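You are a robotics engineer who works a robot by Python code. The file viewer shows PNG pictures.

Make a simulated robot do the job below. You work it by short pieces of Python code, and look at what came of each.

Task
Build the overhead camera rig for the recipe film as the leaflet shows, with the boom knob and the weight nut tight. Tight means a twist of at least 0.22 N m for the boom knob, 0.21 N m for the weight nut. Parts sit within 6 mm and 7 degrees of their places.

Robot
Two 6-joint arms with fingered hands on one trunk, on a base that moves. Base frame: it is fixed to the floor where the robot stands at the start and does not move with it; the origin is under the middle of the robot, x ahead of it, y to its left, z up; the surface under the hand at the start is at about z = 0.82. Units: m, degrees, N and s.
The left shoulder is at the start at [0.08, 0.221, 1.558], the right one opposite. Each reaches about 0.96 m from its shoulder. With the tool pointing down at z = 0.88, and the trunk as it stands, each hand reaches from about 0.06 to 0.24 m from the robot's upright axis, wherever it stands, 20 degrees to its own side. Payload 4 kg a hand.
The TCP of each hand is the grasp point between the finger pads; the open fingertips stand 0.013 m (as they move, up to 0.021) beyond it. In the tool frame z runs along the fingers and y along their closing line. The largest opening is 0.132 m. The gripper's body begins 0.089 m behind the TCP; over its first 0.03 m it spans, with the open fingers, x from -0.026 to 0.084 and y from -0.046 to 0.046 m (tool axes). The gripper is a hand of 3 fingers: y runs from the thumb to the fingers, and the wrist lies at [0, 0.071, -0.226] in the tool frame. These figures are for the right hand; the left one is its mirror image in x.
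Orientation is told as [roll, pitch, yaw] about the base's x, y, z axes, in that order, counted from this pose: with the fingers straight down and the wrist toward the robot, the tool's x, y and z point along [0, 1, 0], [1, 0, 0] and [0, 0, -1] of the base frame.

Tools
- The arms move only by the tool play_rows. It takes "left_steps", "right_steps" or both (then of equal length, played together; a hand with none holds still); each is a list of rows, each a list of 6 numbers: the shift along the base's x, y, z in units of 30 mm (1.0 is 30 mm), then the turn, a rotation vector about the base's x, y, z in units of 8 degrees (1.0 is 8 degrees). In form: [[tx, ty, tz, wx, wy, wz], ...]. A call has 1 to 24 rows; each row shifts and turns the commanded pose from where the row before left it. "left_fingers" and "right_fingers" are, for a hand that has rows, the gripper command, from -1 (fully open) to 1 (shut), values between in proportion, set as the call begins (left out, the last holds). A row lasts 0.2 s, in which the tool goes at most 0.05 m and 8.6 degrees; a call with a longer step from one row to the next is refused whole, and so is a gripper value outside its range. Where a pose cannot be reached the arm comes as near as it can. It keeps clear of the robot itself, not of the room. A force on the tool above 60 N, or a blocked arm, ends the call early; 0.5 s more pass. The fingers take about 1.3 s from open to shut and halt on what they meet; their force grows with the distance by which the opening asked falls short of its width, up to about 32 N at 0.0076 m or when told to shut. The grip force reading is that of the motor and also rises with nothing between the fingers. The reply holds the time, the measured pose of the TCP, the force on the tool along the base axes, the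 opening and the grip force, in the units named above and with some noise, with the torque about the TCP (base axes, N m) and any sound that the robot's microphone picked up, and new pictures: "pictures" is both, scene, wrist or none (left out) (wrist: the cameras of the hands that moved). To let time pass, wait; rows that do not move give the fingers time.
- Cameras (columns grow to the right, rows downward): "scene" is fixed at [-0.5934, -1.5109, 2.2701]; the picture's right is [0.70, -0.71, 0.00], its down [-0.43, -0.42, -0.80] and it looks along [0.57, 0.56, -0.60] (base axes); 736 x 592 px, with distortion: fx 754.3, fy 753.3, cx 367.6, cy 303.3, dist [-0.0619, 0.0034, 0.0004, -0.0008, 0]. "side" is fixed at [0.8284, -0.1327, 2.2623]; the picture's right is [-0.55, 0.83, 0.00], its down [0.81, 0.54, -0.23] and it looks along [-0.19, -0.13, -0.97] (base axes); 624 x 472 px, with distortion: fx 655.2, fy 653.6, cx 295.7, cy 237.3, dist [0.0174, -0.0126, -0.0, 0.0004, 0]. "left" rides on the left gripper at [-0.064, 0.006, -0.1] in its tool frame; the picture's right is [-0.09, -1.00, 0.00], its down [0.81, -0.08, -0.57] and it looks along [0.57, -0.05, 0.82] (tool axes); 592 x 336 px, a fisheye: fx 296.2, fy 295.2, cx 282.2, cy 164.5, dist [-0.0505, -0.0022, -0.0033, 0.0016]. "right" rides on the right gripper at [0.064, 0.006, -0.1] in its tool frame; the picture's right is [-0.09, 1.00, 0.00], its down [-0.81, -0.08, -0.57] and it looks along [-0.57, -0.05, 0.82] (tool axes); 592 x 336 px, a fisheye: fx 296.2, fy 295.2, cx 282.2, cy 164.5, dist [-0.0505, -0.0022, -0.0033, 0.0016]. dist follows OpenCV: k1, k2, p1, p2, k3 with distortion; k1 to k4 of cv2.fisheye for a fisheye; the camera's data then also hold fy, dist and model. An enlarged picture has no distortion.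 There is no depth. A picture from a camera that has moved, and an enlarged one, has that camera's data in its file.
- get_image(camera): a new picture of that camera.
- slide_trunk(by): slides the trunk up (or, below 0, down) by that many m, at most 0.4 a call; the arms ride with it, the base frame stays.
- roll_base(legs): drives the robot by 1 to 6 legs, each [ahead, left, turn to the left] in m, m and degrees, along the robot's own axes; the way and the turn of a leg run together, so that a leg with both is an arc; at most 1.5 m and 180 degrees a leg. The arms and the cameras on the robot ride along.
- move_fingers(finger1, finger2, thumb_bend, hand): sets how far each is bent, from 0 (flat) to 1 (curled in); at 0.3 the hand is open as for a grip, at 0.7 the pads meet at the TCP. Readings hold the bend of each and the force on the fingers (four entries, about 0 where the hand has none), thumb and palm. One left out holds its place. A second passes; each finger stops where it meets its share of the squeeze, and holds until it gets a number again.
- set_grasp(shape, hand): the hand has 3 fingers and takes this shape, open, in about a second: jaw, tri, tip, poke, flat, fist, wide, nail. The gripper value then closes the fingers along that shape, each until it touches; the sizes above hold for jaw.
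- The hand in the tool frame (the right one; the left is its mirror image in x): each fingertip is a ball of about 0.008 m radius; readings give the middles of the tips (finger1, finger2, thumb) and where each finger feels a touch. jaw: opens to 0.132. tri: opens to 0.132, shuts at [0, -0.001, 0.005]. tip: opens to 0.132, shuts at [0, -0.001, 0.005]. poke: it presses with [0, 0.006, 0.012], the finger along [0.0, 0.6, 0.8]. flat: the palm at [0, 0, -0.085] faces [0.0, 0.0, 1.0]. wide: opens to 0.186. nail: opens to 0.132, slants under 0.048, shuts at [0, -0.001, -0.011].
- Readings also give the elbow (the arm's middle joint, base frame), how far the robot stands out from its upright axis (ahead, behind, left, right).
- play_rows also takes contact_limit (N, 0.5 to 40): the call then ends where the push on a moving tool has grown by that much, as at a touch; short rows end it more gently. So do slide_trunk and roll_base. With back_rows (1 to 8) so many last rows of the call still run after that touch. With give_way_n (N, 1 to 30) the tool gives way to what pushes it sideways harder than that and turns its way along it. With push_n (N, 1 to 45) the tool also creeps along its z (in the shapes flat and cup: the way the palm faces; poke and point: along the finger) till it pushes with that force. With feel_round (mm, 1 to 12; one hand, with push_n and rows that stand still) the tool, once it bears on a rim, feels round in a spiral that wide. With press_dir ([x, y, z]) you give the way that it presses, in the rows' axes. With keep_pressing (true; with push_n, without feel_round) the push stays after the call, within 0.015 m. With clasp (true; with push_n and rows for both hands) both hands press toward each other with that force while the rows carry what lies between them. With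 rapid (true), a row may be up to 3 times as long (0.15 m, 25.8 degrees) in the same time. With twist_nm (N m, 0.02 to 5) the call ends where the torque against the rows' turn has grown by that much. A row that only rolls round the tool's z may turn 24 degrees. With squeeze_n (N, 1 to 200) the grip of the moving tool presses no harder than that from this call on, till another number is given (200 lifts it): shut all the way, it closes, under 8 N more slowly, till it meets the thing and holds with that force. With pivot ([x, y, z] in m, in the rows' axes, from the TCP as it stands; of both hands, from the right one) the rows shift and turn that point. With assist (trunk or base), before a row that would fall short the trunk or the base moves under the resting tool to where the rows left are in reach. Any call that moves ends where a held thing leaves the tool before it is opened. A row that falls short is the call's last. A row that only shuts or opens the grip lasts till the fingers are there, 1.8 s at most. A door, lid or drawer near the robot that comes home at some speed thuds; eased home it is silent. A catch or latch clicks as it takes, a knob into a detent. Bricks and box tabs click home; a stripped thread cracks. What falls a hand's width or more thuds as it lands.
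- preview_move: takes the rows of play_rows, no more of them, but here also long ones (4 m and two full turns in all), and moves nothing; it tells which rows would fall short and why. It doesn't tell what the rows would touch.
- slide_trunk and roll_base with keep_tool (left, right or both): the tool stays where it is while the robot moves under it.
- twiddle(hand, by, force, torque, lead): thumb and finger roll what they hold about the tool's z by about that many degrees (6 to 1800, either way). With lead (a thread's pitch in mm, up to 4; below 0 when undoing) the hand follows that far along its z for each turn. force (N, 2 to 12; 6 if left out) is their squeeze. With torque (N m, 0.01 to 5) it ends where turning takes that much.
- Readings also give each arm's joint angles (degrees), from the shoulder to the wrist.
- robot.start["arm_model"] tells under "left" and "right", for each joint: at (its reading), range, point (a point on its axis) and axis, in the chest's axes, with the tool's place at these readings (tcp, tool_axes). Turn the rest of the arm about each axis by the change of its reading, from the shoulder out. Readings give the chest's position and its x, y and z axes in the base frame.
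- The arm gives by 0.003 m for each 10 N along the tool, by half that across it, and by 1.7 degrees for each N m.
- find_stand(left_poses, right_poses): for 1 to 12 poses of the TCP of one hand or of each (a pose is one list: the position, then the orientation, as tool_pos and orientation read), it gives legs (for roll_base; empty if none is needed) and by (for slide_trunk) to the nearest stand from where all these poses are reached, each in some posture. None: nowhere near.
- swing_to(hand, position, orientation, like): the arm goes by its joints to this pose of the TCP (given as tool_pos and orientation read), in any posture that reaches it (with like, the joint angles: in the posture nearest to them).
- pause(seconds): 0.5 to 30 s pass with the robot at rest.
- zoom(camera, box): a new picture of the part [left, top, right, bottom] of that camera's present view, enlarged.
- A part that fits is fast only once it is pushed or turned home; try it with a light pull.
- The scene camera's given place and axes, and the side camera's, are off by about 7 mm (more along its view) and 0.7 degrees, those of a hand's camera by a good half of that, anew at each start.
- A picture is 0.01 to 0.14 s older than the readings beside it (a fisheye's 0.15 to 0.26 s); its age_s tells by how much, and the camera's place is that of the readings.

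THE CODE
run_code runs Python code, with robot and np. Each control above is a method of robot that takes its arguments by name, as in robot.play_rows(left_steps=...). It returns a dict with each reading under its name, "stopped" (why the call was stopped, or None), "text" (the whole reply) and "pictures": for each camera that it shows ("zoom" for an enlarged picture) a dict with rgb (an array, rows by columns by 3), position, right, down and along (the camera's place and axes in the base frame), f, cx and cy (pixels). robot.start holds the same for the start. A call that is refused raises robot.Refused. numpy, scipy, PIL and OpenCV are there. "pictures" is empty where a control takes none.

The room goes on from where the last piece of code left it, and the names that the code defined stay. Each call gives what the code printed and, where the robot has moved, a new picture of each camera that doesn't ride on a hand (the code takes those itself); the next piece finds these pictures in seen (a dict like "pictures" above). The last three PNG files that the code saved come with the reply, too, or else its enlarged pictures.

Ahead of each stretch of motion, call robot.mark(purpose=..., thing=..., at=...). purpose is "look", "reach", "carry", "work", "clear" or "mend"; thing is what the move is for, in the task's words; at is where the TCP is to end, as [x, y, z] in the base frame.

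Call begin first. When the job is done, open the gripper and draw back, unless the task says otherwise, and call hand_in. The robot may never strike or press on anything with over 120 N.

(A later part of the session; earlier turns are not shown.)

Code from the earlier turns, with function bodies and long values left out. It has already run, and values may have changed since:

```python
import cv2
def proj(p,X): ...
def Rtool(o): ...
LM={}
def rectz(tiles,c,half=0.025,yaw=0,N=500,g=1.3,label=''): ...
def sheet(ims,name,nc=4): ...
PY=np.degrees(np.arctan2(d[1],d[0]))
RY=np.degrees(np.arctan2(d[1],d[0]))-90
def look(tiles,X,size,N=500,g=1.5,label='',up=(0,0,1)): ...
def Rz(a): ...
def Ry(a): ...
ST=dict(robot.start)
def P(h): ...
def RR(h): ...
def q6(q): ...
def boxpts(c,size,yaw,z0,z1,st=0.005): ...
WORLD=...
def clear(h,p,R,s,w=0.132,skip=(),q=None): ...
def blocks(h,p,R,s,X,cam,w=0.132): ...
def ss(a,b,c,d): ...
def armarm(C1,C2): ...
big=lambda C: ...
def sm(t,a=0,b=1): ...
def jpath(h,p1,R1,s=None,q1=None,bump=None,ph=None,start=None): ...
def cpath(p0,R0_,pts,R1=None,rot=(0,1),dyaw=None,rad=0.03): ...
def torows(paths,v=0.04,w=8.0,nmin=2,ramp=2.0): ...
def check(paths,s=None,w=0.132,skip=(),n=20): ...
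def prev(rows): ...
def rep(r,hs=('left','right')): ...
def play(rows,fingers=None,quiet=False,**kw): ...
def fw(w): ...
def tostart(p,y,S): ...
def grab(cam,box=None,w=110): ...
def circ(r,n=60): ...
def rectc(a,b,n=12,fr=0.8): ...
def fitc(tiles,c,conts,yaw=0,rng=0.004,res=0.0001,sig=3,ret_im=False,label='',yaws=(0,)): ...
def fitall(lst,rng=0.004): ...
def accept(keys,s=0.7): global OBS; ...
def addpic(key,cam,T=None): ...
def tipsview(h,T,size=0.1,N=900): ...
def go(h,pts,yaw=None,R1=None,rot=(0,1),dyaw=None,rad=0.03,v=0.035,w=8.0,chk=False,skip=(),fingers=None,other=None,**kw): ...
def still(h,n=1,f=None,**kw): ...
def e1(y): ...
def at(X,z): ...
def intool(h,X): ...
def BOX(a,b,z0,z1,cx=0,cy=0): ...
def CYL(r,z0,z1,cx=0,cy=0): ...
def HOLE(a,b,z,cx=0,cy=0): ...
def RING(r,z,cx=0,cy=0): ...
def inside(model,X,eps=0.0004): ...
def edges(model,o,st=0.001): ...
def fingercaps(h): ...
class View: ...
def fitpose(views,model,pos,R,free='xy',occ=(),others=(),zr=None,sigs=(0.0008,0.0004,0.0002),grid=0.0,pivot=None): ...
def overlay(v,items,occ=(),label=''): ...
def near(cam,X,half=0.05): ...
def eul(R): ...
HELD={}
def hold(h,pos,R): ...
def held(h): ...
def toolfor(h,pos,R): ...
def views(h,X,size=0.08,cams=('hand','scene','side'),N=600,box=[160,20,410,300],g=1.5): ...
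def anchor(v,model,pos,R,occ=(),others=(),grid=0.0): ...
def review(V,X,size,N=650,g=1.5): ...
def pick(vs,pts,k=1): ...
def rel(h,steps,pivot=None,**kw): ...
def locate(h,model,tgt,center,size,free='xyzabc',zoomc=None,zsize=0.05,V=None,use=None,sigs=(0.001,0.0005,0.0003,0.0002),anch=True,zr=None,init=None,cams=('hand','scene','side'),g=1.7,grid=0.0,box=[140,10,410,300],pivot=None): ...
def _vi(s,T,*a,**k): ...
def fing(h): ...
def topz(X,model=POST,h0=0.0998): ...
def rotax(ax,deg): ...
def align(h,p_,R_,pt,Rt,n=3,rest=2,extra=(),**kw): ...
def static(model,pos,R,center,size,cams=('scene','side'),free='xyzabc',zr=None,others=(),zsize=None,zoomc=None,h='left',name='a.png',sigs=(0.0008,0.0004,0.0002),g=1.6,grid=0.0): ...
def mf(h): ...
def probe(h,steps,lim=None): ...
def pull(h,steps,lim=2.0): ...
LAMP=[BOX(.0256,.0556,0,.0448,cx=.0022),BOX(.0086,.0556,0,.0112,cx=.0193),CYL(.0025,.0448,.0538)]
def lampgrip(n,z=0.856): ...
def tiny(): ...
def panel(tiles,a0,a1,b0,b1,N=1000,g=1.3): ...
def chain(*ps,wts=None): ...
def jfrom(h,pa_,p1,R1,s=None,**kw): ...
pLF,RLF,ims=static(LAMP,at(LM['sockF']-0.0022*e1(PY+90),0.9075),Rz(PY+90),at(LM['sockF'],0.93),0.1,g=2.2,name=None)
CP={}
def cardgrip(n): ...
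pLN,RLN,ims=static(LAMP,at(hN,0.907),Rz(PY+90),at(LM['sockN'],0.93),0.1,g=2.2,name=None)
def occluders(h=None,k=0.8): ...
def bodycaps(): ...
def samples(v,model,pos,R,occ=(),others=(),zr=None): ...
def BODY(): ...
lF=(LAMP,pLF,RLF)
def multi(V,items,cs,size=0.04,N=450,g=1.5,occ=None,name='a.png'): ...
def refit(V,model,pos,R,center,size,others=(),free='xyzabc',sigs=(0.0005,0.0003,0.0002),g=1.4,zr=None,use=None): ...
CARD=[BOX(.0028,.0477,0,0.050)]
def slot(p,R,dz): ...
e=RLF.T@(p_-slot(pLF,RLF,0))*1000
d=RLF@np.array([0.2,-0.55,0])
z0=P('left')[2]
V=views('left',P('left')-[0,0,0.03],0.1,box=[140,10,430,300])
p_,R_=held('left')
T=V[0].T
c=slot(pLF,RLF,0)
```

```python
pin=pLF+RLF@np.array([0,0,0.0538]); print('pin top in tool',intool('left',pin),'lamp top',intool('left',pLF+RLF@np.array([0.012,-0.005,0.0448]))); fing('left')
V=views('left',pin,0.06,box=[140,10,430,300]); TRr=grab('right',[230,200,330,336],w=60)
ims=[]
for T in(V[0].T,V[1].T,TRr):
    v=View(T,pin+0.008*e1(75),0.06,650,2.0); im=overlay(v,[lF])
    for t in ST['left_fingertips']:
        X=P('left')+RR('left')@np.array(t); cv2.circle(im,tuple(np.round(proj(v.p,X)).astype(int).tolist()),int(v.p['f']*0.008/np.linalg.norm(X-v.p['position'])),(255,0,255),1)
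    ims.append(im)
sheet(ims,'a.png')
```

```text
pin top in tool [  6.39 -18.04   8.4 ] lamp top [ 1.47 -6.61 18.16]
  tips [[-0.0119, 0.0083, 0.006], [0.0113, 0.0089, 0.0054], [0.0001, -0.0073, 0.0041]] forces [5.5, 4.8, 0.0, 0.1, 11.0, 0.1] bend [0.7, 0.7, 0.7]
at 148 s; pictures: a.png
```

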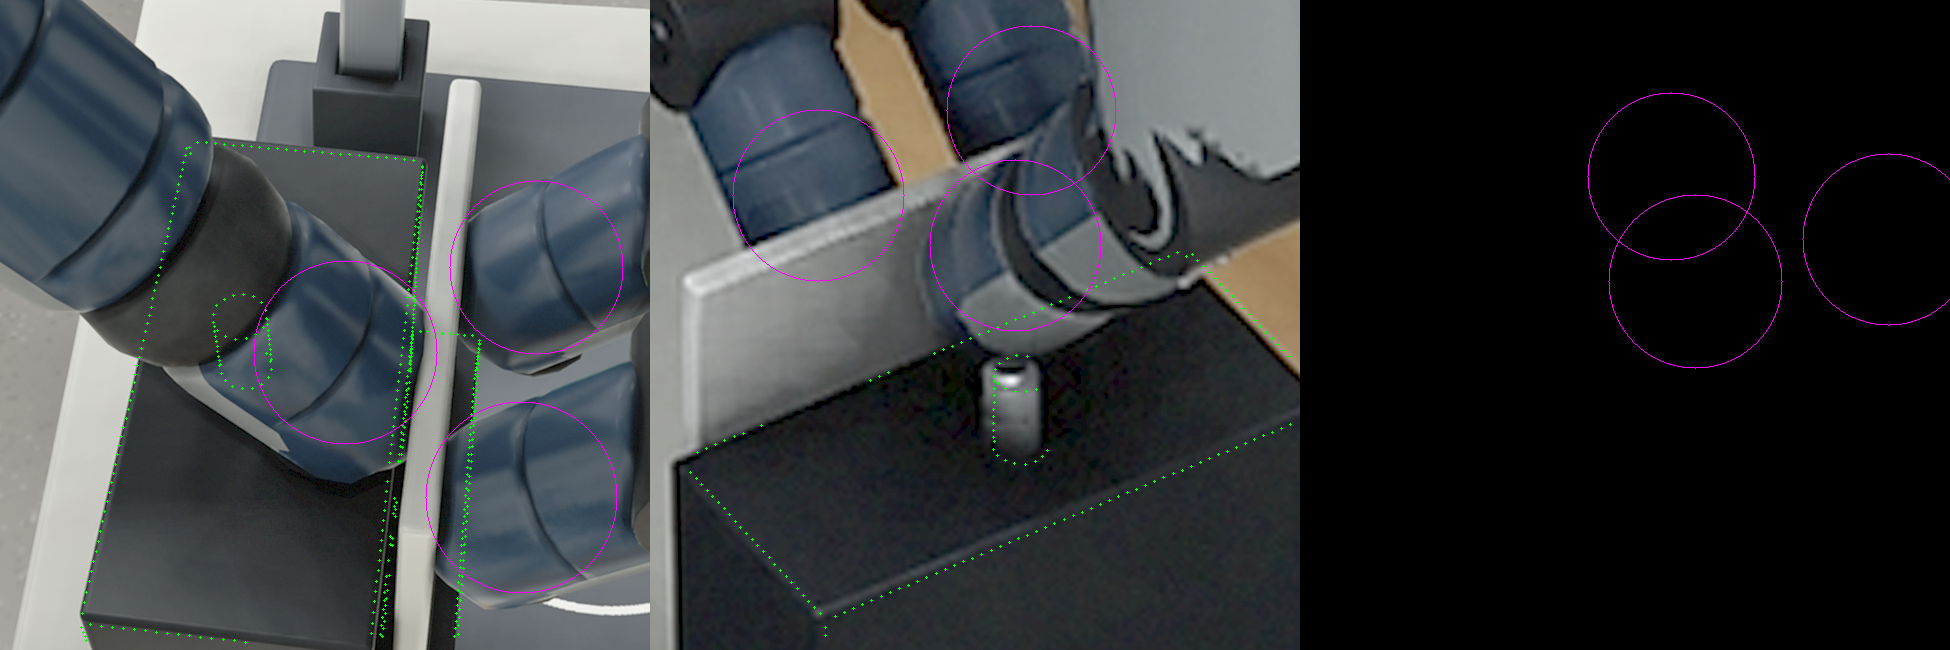

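```python
nx=RLF[:,0]; far=slot(pLF,RLF,0)+RLF@np.array([0,0.024,0]); z0=P('left')[2]
r=rel('left',[(-0.3*nx,nx*3.5+np.array([0,0,-0.4])*0,3)],pivot=far,contact_limit=3); print('sank',z0-P('left')[2])
if not r['stopped']:
    nearc=slot(pLF,RLF,-0.003)+RLF@np.array([0,-0.024,0])
    r=rel('left',[((0,0,-0.5),-nx*3.5,3),((0,0,-4),None,4)],pivot=nearc,contact_limit=2.5); print('sank',z0-P('left')[2])
r=still('left',2); fing('left')
V=views('left',P('left')-[0,0,0.03],0.1,box=[140,10,430,300]); c=slot(pLF,RLF,0)
sheet([look(V[0].T,c+RLF@np.array([0,-0.023,0.004]),0.03,600,2.4)['rgb'],look(V[1].T,P('left')-[0,0,0.012],0.07,600,2.0)['rgb'],look(V[2].T,c+RLF@np.array([0,-0.021,0.01]),0.04,600,2.4)['rgb']],'a.png')
```

```text
t 148.9 stopped None
 left [0.5135, -0.4781, 0.9703] [1.6, -4.1, 75.9] F[-0.4, 0.5, 1.6] T[0.0, 0.03, -0.02] w 0.0002 g 10.5
 left_touch: [[-0.0108, 0.002, 0.0057], [0.0124, 0.0033, 0.0048], [-0.0005, -0.0016, 0.0054]] | left joints allow a turn about the tool's z of: [50.0, -20.0]
sank 0.0005999999999999339
t 150.0 stopped stopped in row 3 (left hand): the force on the tool changed by as much as was asked; the commanded pose now lies on the row's line, as far along as the tool got
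 left [0.5141, -0.4782, 0.9699] [0.0, -4.0, 76.1] F[-0.1, 0.5, 3.9] T[-0.03, 0.01, 0.01] w 0.0002 g 10.0
 left_touch: [[-0.0113, 0.0017, 0.0043], [0.0125, 0.0036, 0.005], [0.0012, -0.0016, 0.0077]] | left joints allow a turn about the tool's z of: [50.0, -20.0] | stopped in row 3 (left hand): the force on the tool changed by as much as was asked; the commanded pose now lies on the row's line, as far along as the tool got
sank 0.0010000000000000009
t 150.6 stopped None
 left [0.5142, -0.4783, 0.97] [-0.6, -4.2, 76.0] F[0.4, -0.4, 3.0] T[-0.04, 0.0, 0.01] w 0.0002 g 9.8
 left_mean force: [0.37, 0.4, 2.9] | left_touch: [[-0.0119, 0.0026, 0.0049], [0.0121, 0.0032, 0.0052], [0.0008, -0.0021, 0.0067]] | right_mean force: [-0.24, 0.09, 0.01] | left joints allow a turn about the tool's z of: [50.0, -20.0]
  tips [[-0.0119, 0.0083, 0.006], [0.0113, 0.0089, 0.0054], [0.0001, -0.0073, 0.0041]] forces [5.9, 5.2, 0.1, 0.1, 14.6, 0.0] bend [0.7, 0.7, 0.7]
at 151 s; pictures: scene, side, a.png
```

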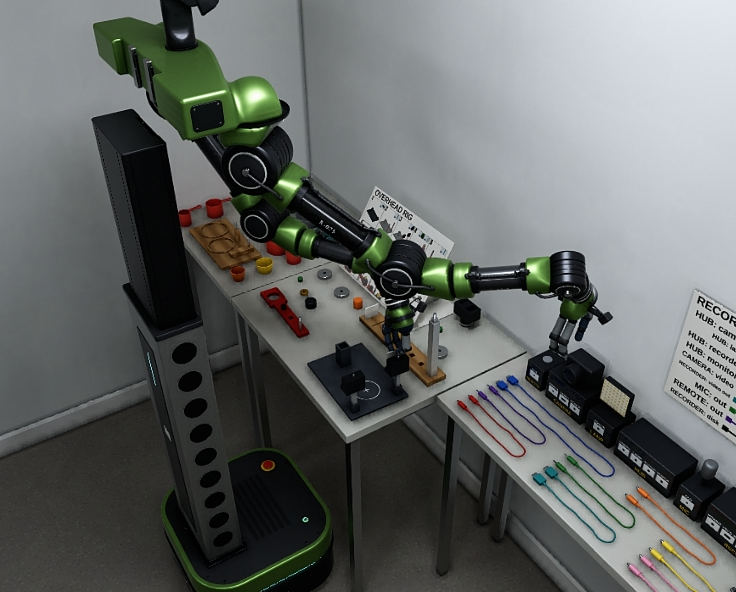

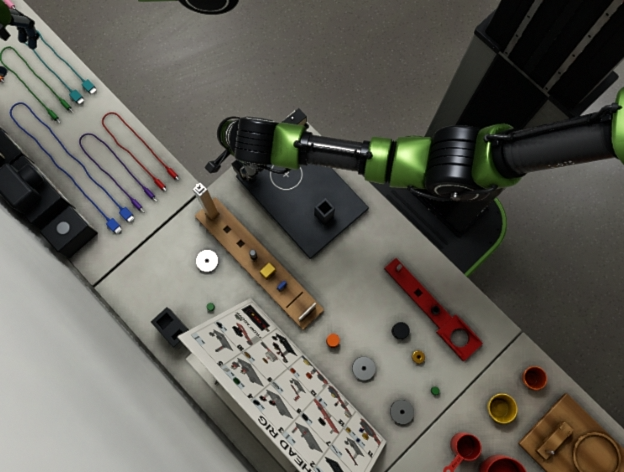

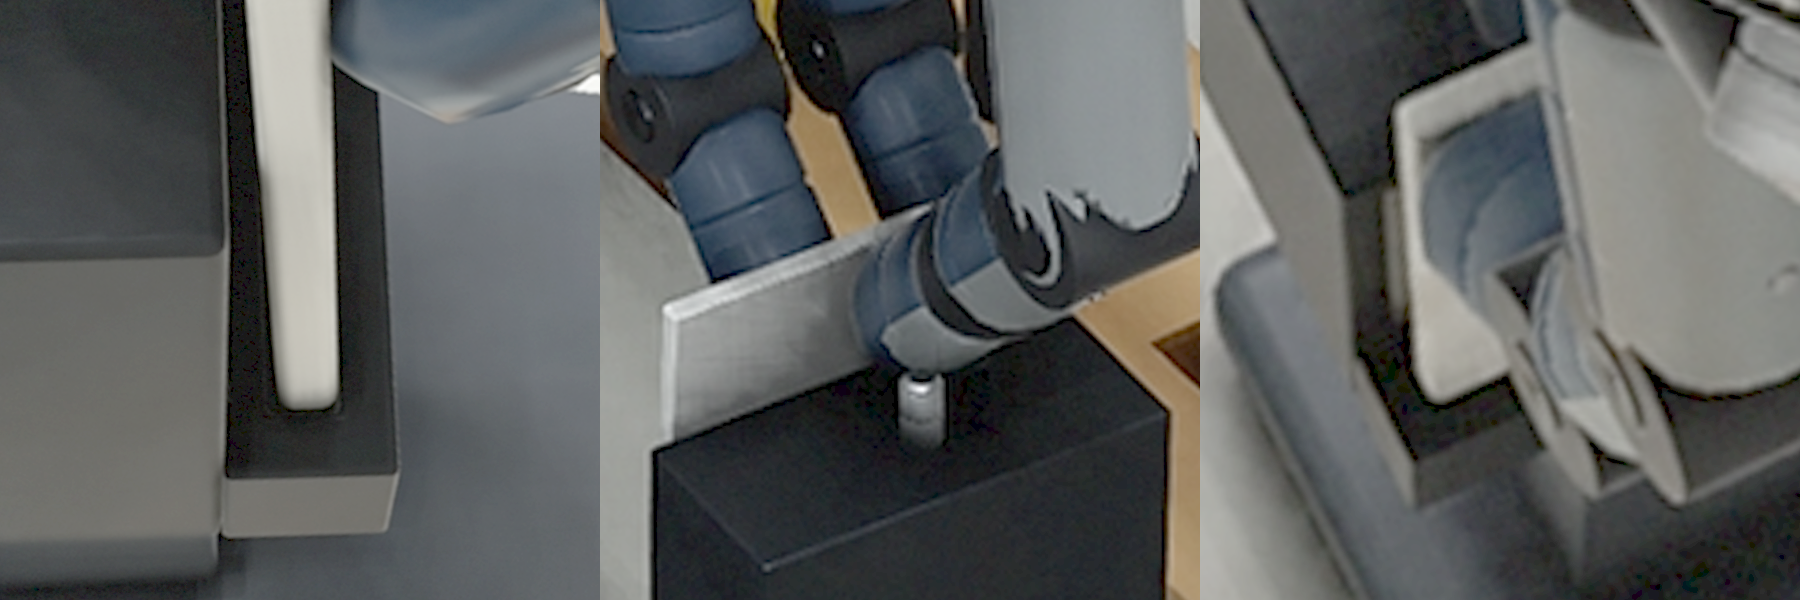

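```python
r=rel('left',[((0,0,1.5),None,1),((0,0,0),None,2)],quiet=True); print(mf('left'))
r=still('left',2,fw(0.008)); fing('left')
V=views('left',P('left')-[0,0,0.03],0.1,box=[140,10,430,300]); c=slot(pLF,RLF,0)
sheet([look(V[0].T,c+RLF@np.array([0,-0.013,0.02]),0.07,600,2.2)['rgb'],look(V[1].T,P('left')-[0,0,0.012],0.07,600,2.0)['rgb'],look(V[2].T,c+RLF@np.array([0,-0.021,0.01]),0.04,600,2.4)['rgb']],'a.png')
```

```text
[0.2  0.09 1.28]
t 152.5 stopped None
 left [0.5143, -0.4768, 0.9697] [-0.7, -4.3, 76.0] F[-0.7, 0.2, 0.6] T[0.0, -0.02, -0.01] w 0.0093 g 0.1
 left_mean force: [-0.04, 0.14, 1.16] | left_touch: [-, -, [0.0049, -0.0126, 0.0144]] | right_mean force: [-0.16, 0.0, -0.13] | left joints allow a turn about the tool's z of: [50.0, -20.0]
  tips [[-0.0127, 0.0116, 0.0052], [0.0117, 0.0106, 0.0047], [-0.0003, -0.0124, 0.0044]] forces [0.0, 0.0, 0.0, 0.0, 0.5, 0.0] bend [0.68, 0.68, 0.67]
at 153 s; pictures: scene, side, a.png
```

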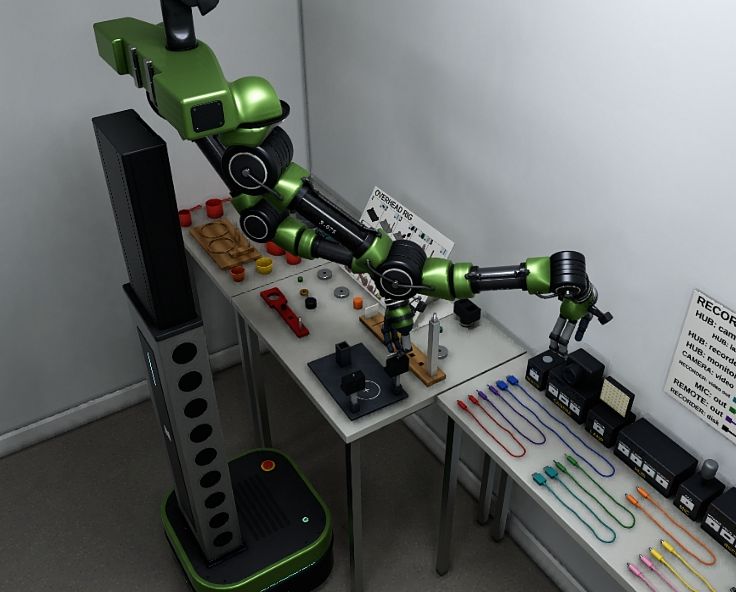

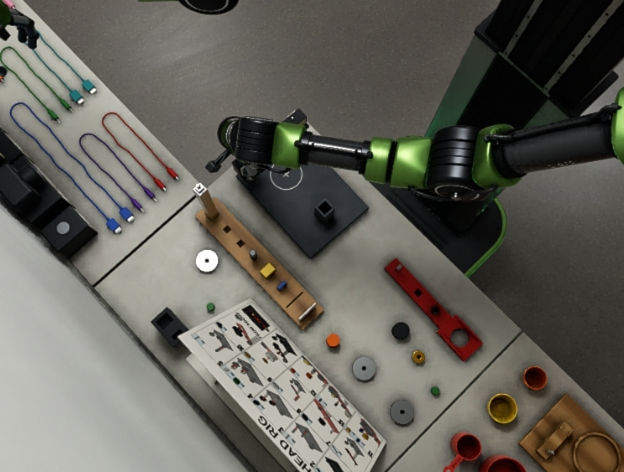

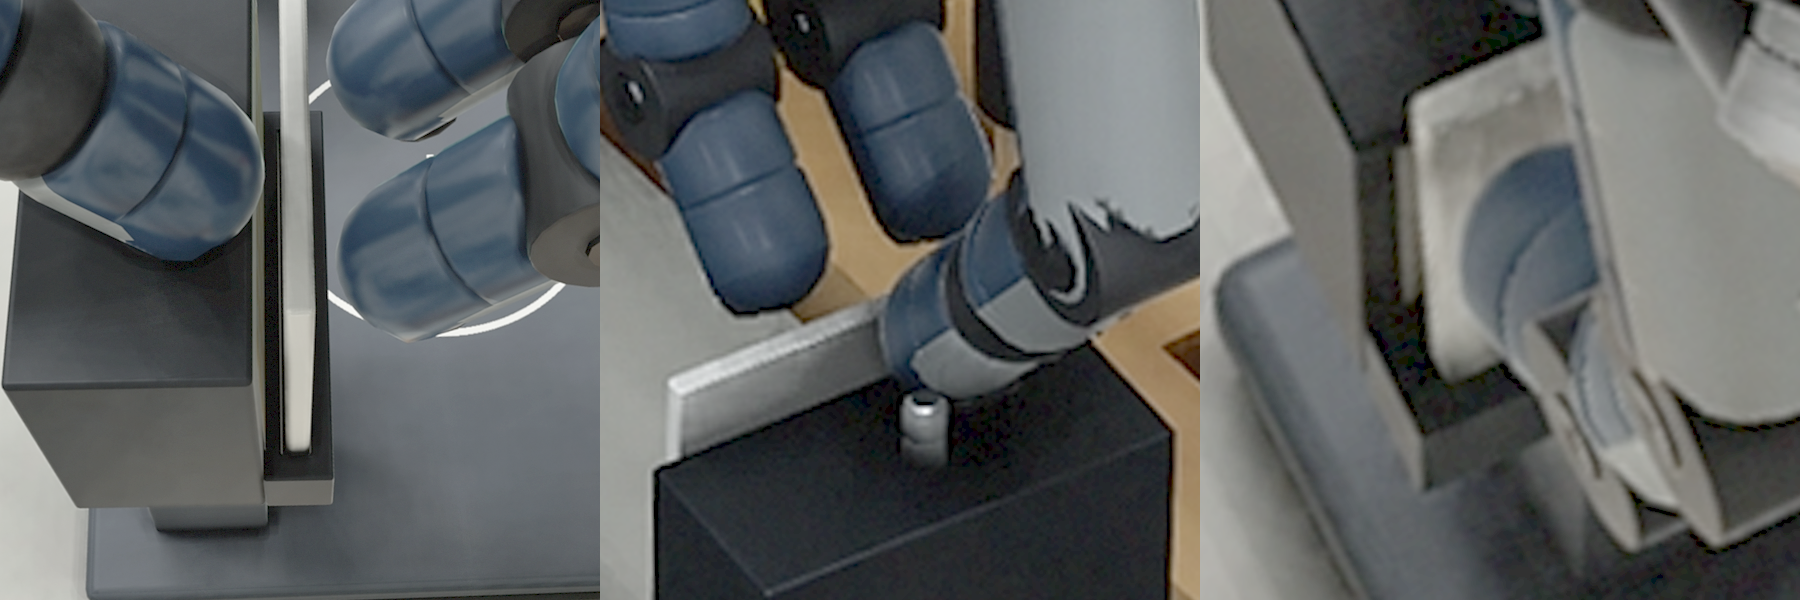

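```python
DZ=0.002; WORLD.pop('c1'); Rg=Rtool([0,0,RY+90]); tg=at(CP['c1'][0]-Rg@np.array([0.007,0.0005,0]),0.8742)
pts=[at(P('left'),0.995),np.array([0.58,-0.35,0.99]),at(tg,0.93)+[-0.01,-0.01,0],tg]
robot.mark(purpose='reach',thing='second diffuser card',at=tg.tolist())
r=rel('left',[((0,0,12),None,2)],quiet=True)
r=go('left',pts,R1=Rg,rot=(0.1,0.8),rad=[0.015,0.05,0.03],fingers=fw(0.024)); r=still('left',1)
CARD0=[BOX(.0028,.0477,-0.05,0)]
T=grab('left',[160,10,420,300]); W=[View(T,CP['c1'][0]-[0,0,0.01],0.08,600,1.2)]
p,R=fitpose(W,CARD0,*CP['c1'],'xy',fingercaps('left'),zr=(0.834,1)); print(np.round((p-CP['c1'][0])*1000,1),intool('left',p))
pLF,RLF,ims=static(LAMP,pLF,RLF,at(LM['sockF'],0.935),0.1,g=2.2,name=None,zr=(0.925,1)); pC,RC,ims=static(CARD,slot(pLF,RLF,-0.008),RLF,at(LM['sockF'],0.935),0.1,g=2,name=None,others=[(LAMP,pLF,RLF)],zr=(0.92,1)); print(np.round(RLF.T@(pC-slot(pLF,RLF,0))*1000,1))
sheet([overlay(W[0],[(CARD0,p,R)],fingercaps('left'))]+ims,'a.png')
```

```text
t 156.8 stopped None
 left [0.6942, -0.2092, 0.8741] [-0.1, 0.4, 77.8] F[1.0, 0.6, -0.3] T[0.01, -0.04, 0.0] w 0.0220 g 0.0
 left joints allow a turn about the tool's z of: [70.0, -60.0]
t 157.1 stopped None
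 left [0.6936, -0.2099, 0.8738] [-0.1, 0.4, 77.8] F[-0.3, -1.2, -1.1] T[0.0, 0.0, -0.02] w 0.0220 g 0.1
 left_mean force: [-0.13, 0.09, 0.4] | right_mean force: [0.01, 0.26, 0.19] | left joints allow a turn about the tool's z of: [70.0, -60.0]
[ 1.8 -0.   0. ] [5.83 1.42 0.4 ]
static [ 0.4993 -0.4923  0.9074] [ 0.1 -0.5 74.4]
static [ 0.5033 -0.4746  0.911 ] [-0.2  0.7 74.5]
[-1.1  0.8 -7.8]
at 157 s; pictures: scene, side, a.png
```

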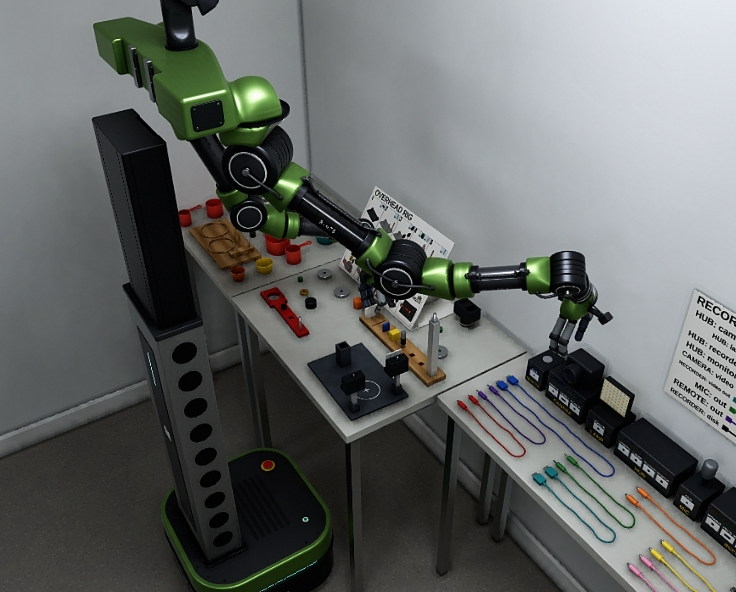

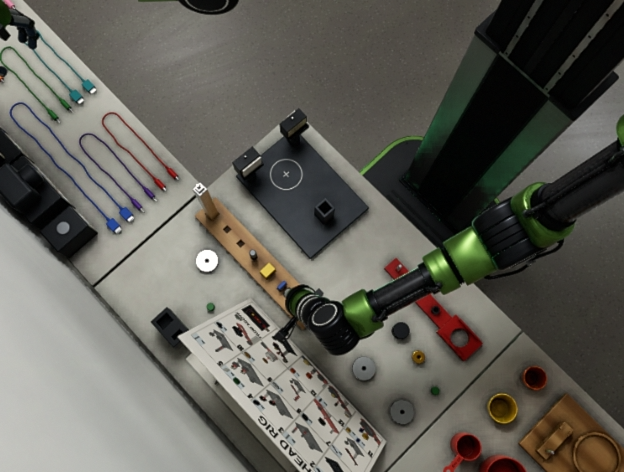

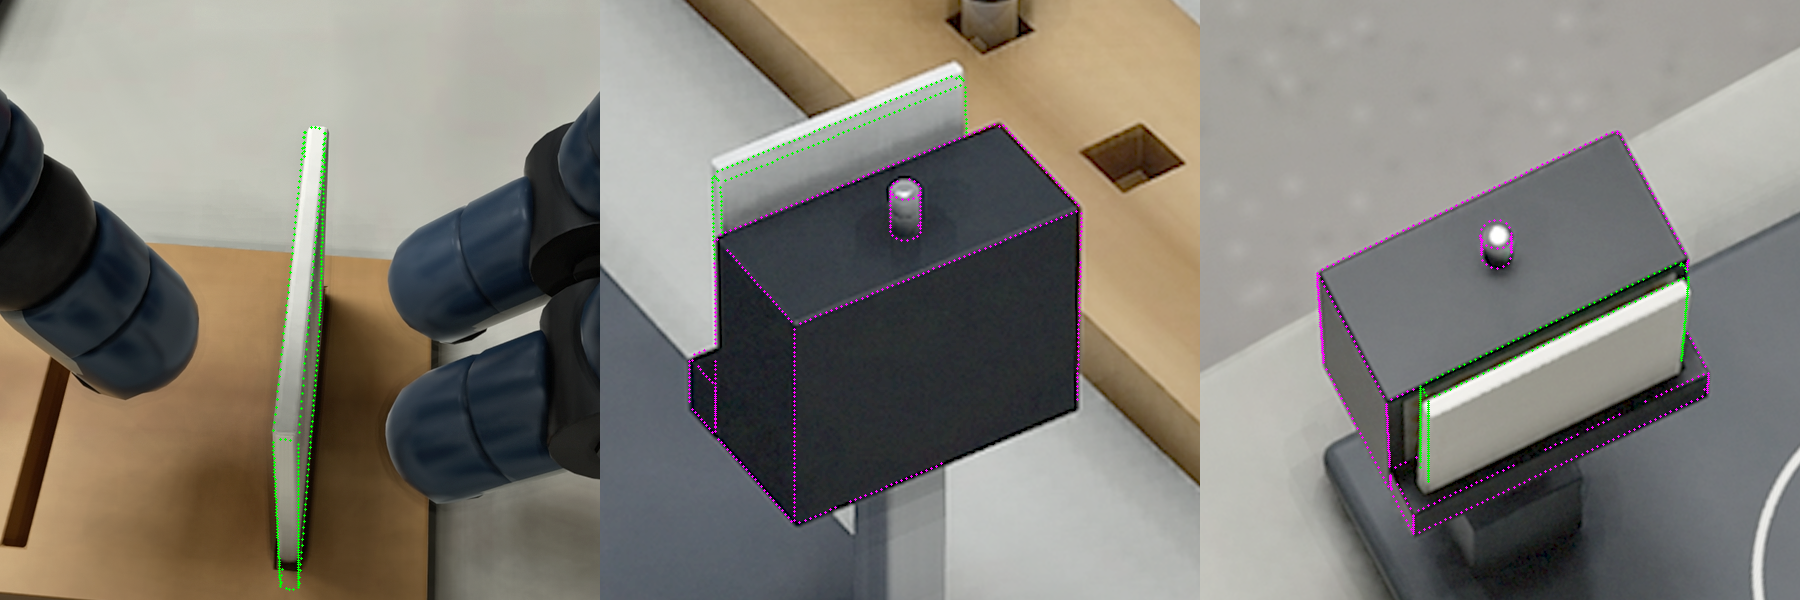

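```python
pC,RC,ims=static(CARD,slot(pLF,RLF,-0.008),RLF@Ry(3),at(LM['sockF'],0.935),0.1,g=2,name=None,others=[(LAMP,pLF,RLF)],zr=(0.92,1),sigs=(0.0004,0.0002)); print(np.round(RLF.T@(pC-slot(pLF,RLF,0))*1000,1))
r=rel('left',[((0,0.5,2.2),None,1)],quiet=True); r=still('left',1,1,squeeze_n=10); fing('left')
hold('left',at(p,0.8734)+RR('left')@np.array([0,0.0003,0.05]),Rz(RY+90)@Ry(1.5)); HELD['left']=(np.array([0.006,0.0,0.0525]),HELD['left'][1])
WORLD['lampF']=boxpts(LM['sockF']+0.004*e1(PY+90),(.056,.035),PY,0.905,0.963)
tp,tR=toolfor('left',slot(pLN,RLN,0.007)+0.002*e1(PY+90),RLN); print(tp)
pts=[at(P('left'),0.94),np.array([0.50,-0.30,1.0]),tp+0.025*e1(PY+90)+[0,0,0.006],tp]
pa=go('left',pts,R1=tR,rad=[0.03,0.06,0.012],chk=True)
robot.mark(purpose='carry',thing='second diffuser card',at=tp.tolist())
r=play(torows(pa,0.035)); r=still('left',1,quiet=True); fing('left')
lN=(LAMP,pLN,RLN)
p_,R_,V=locate('left',CARD,lN,tp-[0,0,0.035],0.12,zsize=0.1,box=[140,10,430,300],g=1.4,sigs=(0.001,0.0006,0.0004,0.0002)); print(intool('left',p_),np.round(RLN.T@(p_-slot(pLN,RLN,0))*1000,2))
multi(V,[(CARD,p_,R_),lN],[p_+R_@np.array([0,0.02,0.046]),p_+R_@np.array([0,-0.022,0])],N=400,g=2)
```

```text
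static [ 0.505  -0.4738  0.9111] [-0.3  2.6 74.5]
[ 0.1 -0.5 -7.6]
t 159.4 stopped None
 left [0.6936, -0.2091, 0.8769] [-0.1, 0.4, 77.8] F[0.0, 0.0, -0.4] T[0.01, 0.0, -0.05] w 0.0000 g 9.7
 left_mean force: [-0.05, 0.08, 0.14] | left_touch: [[-0.0128, 0.0025, 0.006], [0.0108, 0.002, 0.0048], [0.0002, -0.0014, 0.0042]] | right_mean force: [-0.28, 0.02, 0.04] | left joints allow a turn about the tool's z of: [80.0, -60.0]
  tips [[-0.012, 0.008, 0.004], [0.0124, 0.0084, 0.0062], [-0.0001, -0.0088, 0.0044]] forces [3.7, 5.7, 0.0, 0.0, 9.1, 0.0] bend [0.7, 0.7, 0.71]
[ 0.38255899 -0.4417439   0.9779684 ]
left clear (0.002, 'tip', 'lampN', 200) margin 22.5 Dmax 0.662 zmin 0.877 maxjump 6.0 end [-67.  14.  78.  18. -58. 150.]
arm-arm 0.149
t 163.1 stopped None
 left [0.3842, -0.4398, 0.9784] [0.1, -1.7, 75.2] F[-0.4, 0.5, -0.5] T[0.03, 0.0, -0.01] w 0.0000 g 9.6
 left_touch: [[-0.0119, 0.0023, 0.0047], [0.0105, 0.002, 0.0048], [0.0001, -0.0003, 0.0038]] | left joints allow a turn about the tool's z of: [330.0, -10.0]
  tips [[-0.012, 0.008, 0.004], [0.0118, 0.0066, 0.006], [-0.0001, -0.0071, 0.0034]] forces [4.6, 5.1, 0.0, 0.1, 9.7, 0.0] bend [0.7, 0.7, 0.71]
anchor [ 0.13 -0.62  0.  ]
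part [ 0.3774 -0.4388  0.9275] [-0.4  1.8 77.3]
[ 6.8  -2.62 50.67] [ 1.97 -0.3   8.97]
at 163 s; pictures: scene, side, a.png
```

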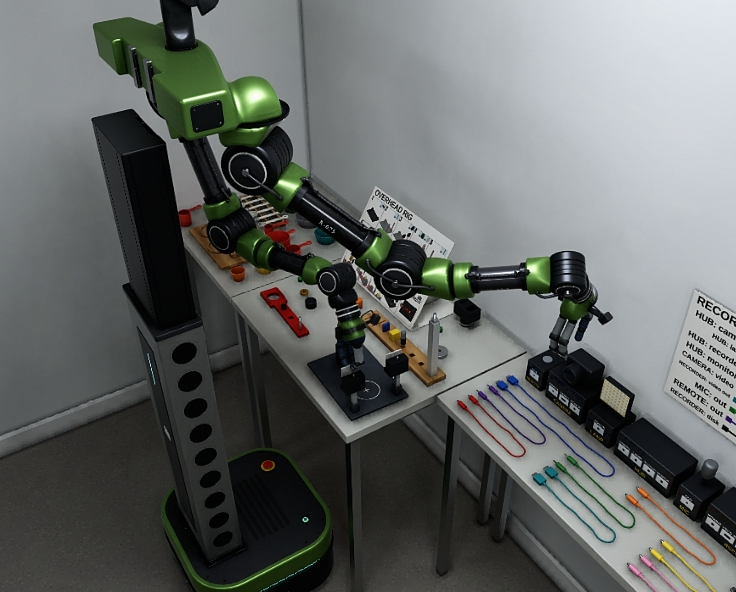

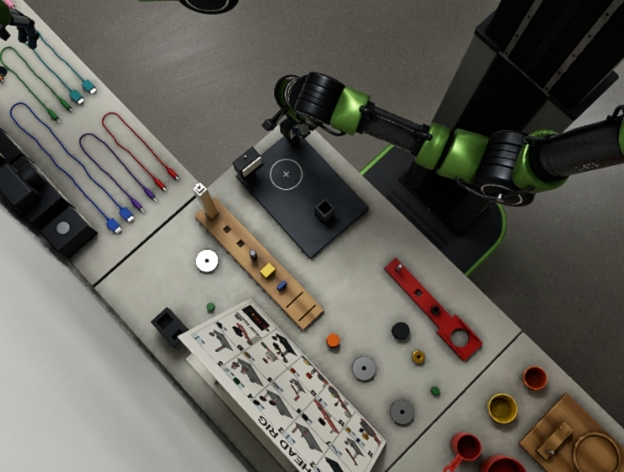

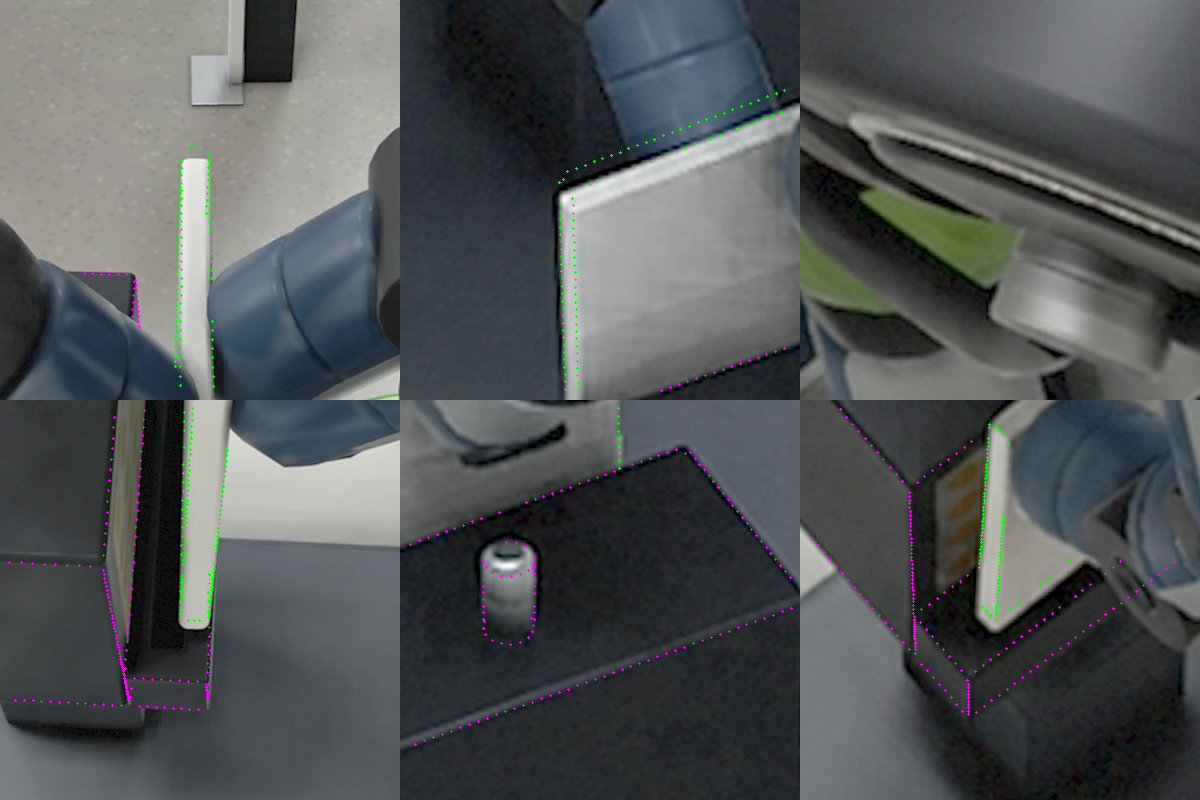

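```python
import inspect
import time
print(CARD, LAMP)
p_,R_=refit(V,CARD,p_+[0,0,-0.0028],R_,P('left')-[0,0,0.03],0.11,[lN],sigs=(0.0003,0.0002))
hold('left',p_,R_)
print(np.round(RLN.T@(p_-slot(pLN,RLN,0))*1000,2), intool('left',p_+R_@[0,0,0.05]))
multi(V,[(CARD,p_,R_),lN],[p_+R_@[0,0.02,0],p_+R_@[0,-0.02,0]],size=0.04)
```

```text
[('box', 0, 0, 0, 0.05, 0.0028, 0.0477)] [('box', 0.0022, 0, 0, 0.0448, 0.0256, 0.0556), ('box', 0.0193, 0, 0, 0.0112, 0.0086, 0.0556), ('cyl', 0, 0, 0.0448, 0.0538, 0.0025, 0.0025)]
refit [ 0.3775 -0.4387  0.9249] [-0.7  1.4 77.1]
[ 2.07 -0.47  6.35] [7.4  0.12 3.37]
at 163 s; pictures: a.png
```

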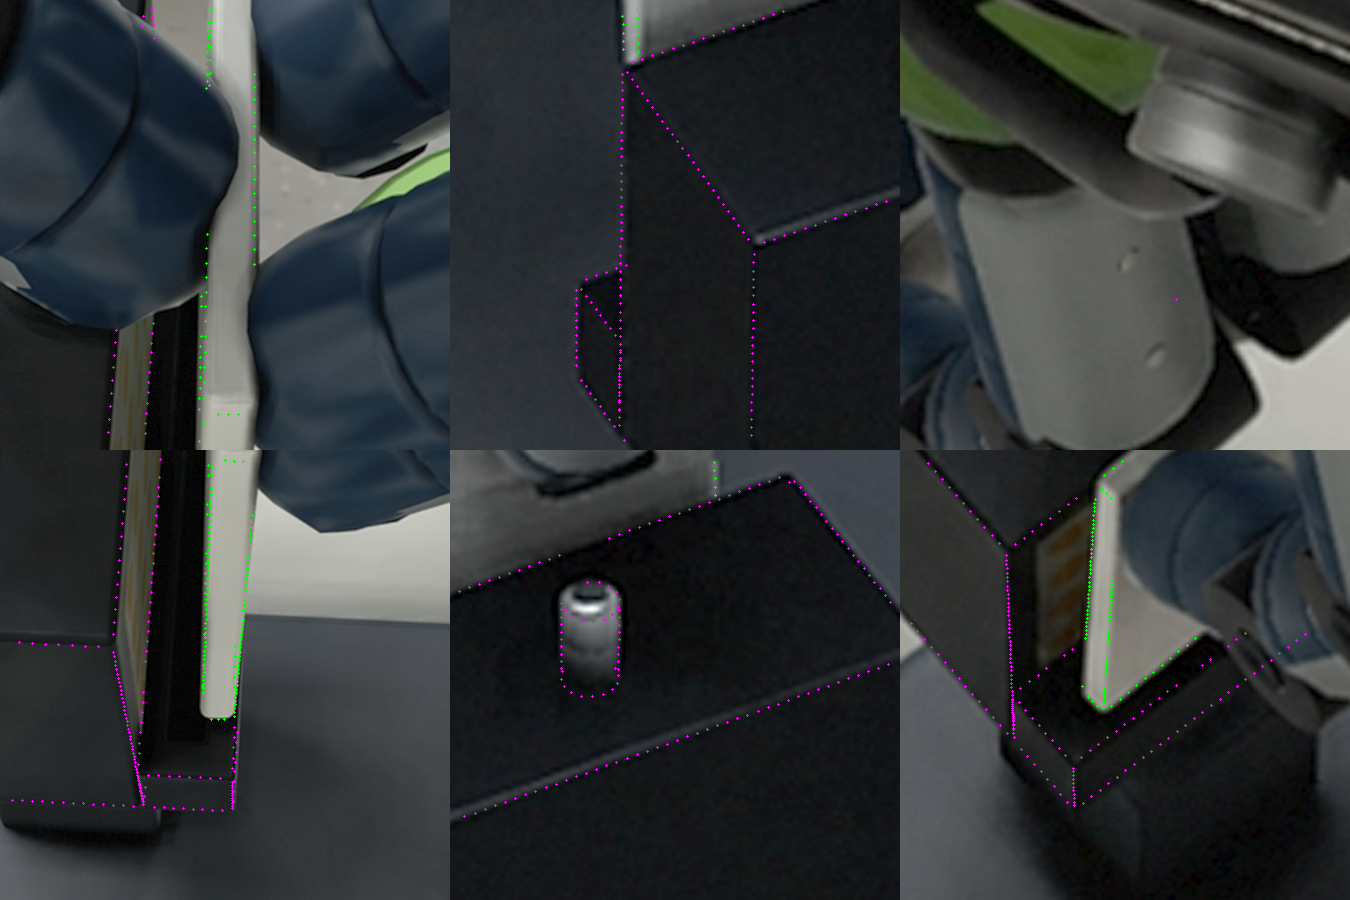

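```python
robot.mark(purpose='carry',thing='diffuser card',at=[0.383,-0.442,0.969])
align('left',p_,R_,slot(pLN,RLN,0.0025),RLN)
p_,R_,V=locate('left',CARD,lN,P('left')-[0,0,0.035],0.11,sigs=(0.0004,0.0003,0.0002))
print(np.round(RLN.T@(p_-slot(pLN,RLN,0))*1000,2))
SLOTM=LAMP+[HOLE(0.004,0.0493,0.0112,cx=0.0193)]
multi([V[0],V[2]],[(CARD,p_,R_),(SLOTM,pLN,RLN)],[p_+R_@[0,-0.02,0]],size=0.03,N=700,g=2.2)
```

```text
t 164.7 stopped None
 left [0.3824, -0.4449, 0.9751] [1.4, -3.7, 73.3] F[0.2, -0.1, -0.4] T[0.0, 0.01, 0.04] w 0.0000 g 9.8
 left_mean force: [0.24, -0.04, -0.24] | left_touch: [[-0.0118, 0.0022, 0.0042], [0.0115, 0.0018, 0.0048], [-0.0002, -0.0001, 0.0038]] | right_mean force: [0.02, 0.08, -0.1] | left joints allow a turn about the tool's z of: [120.0, -10.0]
anchor [0.06 0.69 0.  ]
part [ 0.3751 -0.4408  0.9213] [ 0.9 -0.7 75.4]
[-0.6   1.38  2.83]
at 165 s; pictures: scene, side, a.png
```

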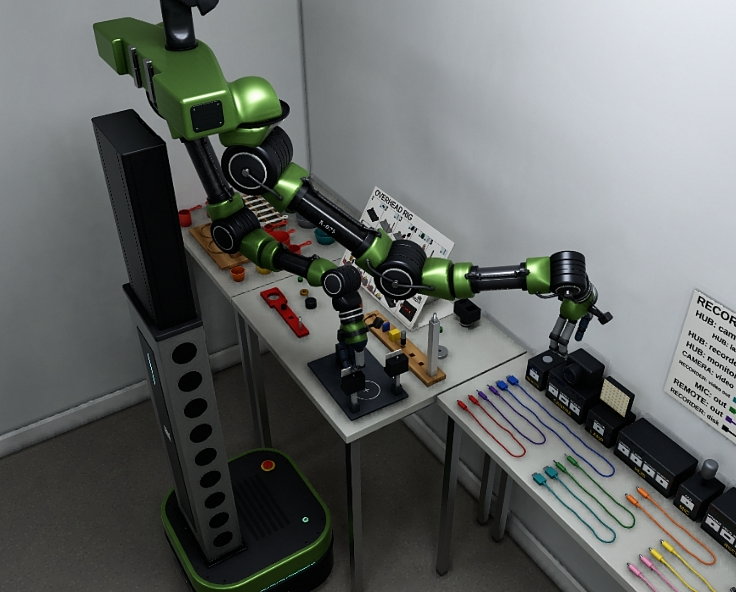

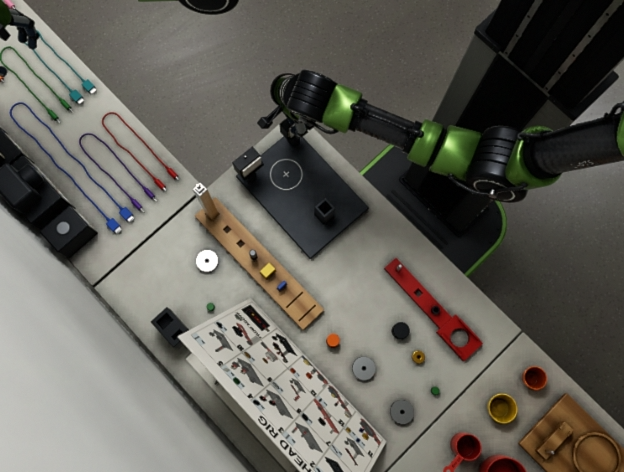

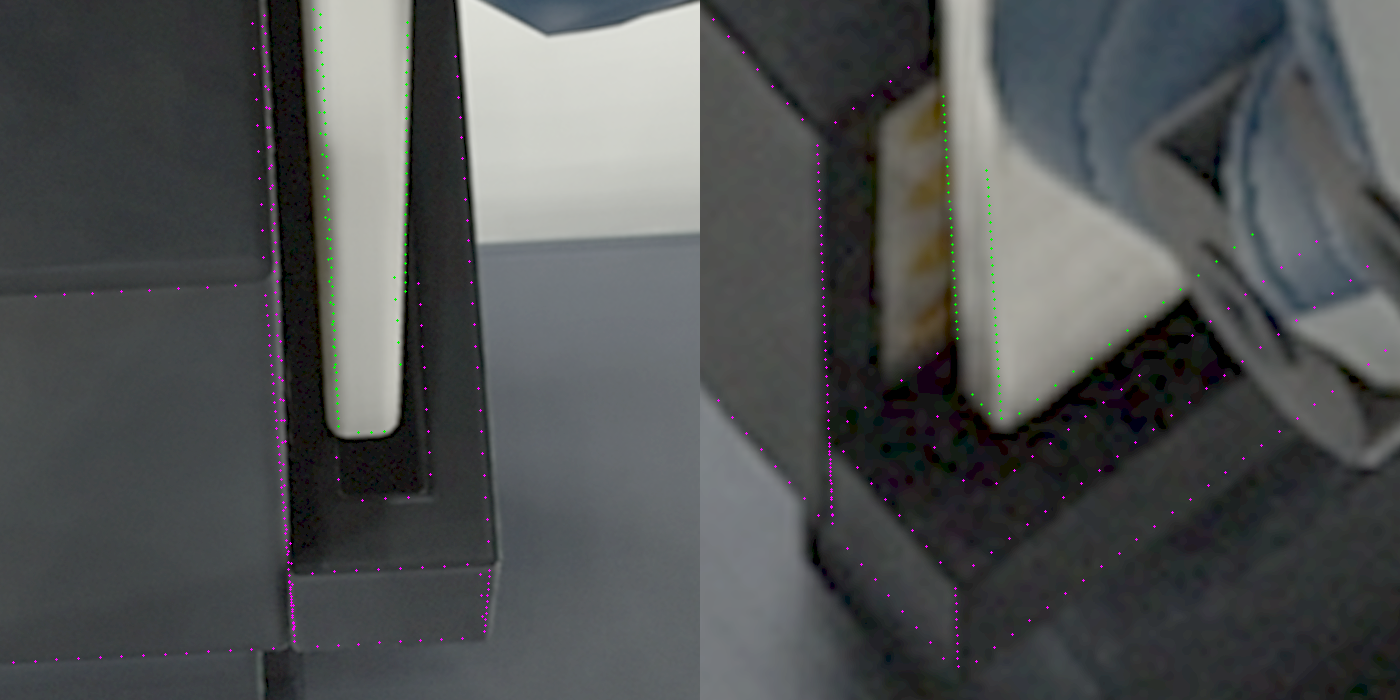

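```python
robot.mark(purpose='carry',thing='diffuser card',at=[0.384,-0.4445,0.968])
d=RLN@np.array([0.7,-1.2,0])
r=rel('left',[((d[0],d[1],-0.8),None,2),((0,0,-7.5),None,6),((0,0,0),None,2)],contact_limit=2.0)
fing('left')
p_,R_,V=locate('left',CARD,lN,P('left')-[0,0,0.035],0.11,sigs=(0.0004,0.0003,0.0002))
print(np.round(RLN.T@(p_-slot(pLN,RLN,0))*1000,2))
multi([V[0],V[2]],[(CARD,p_,R_),(SLOTM,pLN,RLN)],[p_+R_@[0,-0.02,0]],size=0.03,N=700,g=2.2)
```

```text
t 166.8 stopped stopped in row 8 (left hand): the force on the tool changed by as much as was asked; the commanded pose now lies on the row's line, as far along as the tool got
 left [0.3825, -0.446, 0.97] [1.4, -3.7, 73.3] F[0.2, 0.2, 0.3] T[0.03, -0.03, -0.01] w 0.0000 g 9.5
 left_touch: [[-0.012, 0.0026, 0.0051], [0.0119, 0.0004, 0.0052], [-0.0004, -0.0013, 0.0042]] | left joints allow a turn about the tool's z of: [120.0, -10.0] | stopped in row 8 (left hand): the force on the tool changed by as much as was asked; the commanded pose now lies on the row's line, as far along as the tool got
  tips [[-0.012, 0.008, 0.004], [0.0124, 0.0073, 0.0052], [0.0003, -0.0076, 0.0035]] forces [4.5, 5.7, 0.0, 0.1, 10.6, 0.0] bend [0.7, 0.7, 0.71]
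anchor [-1.66  0.69  0.  ]
part [ 0.3763 -0.4412  0.9159] [ 1.2 -1.  75.9]
[-0.75  0.02 -2.64]
at 167 s; pictures: scene, side, a.png
```

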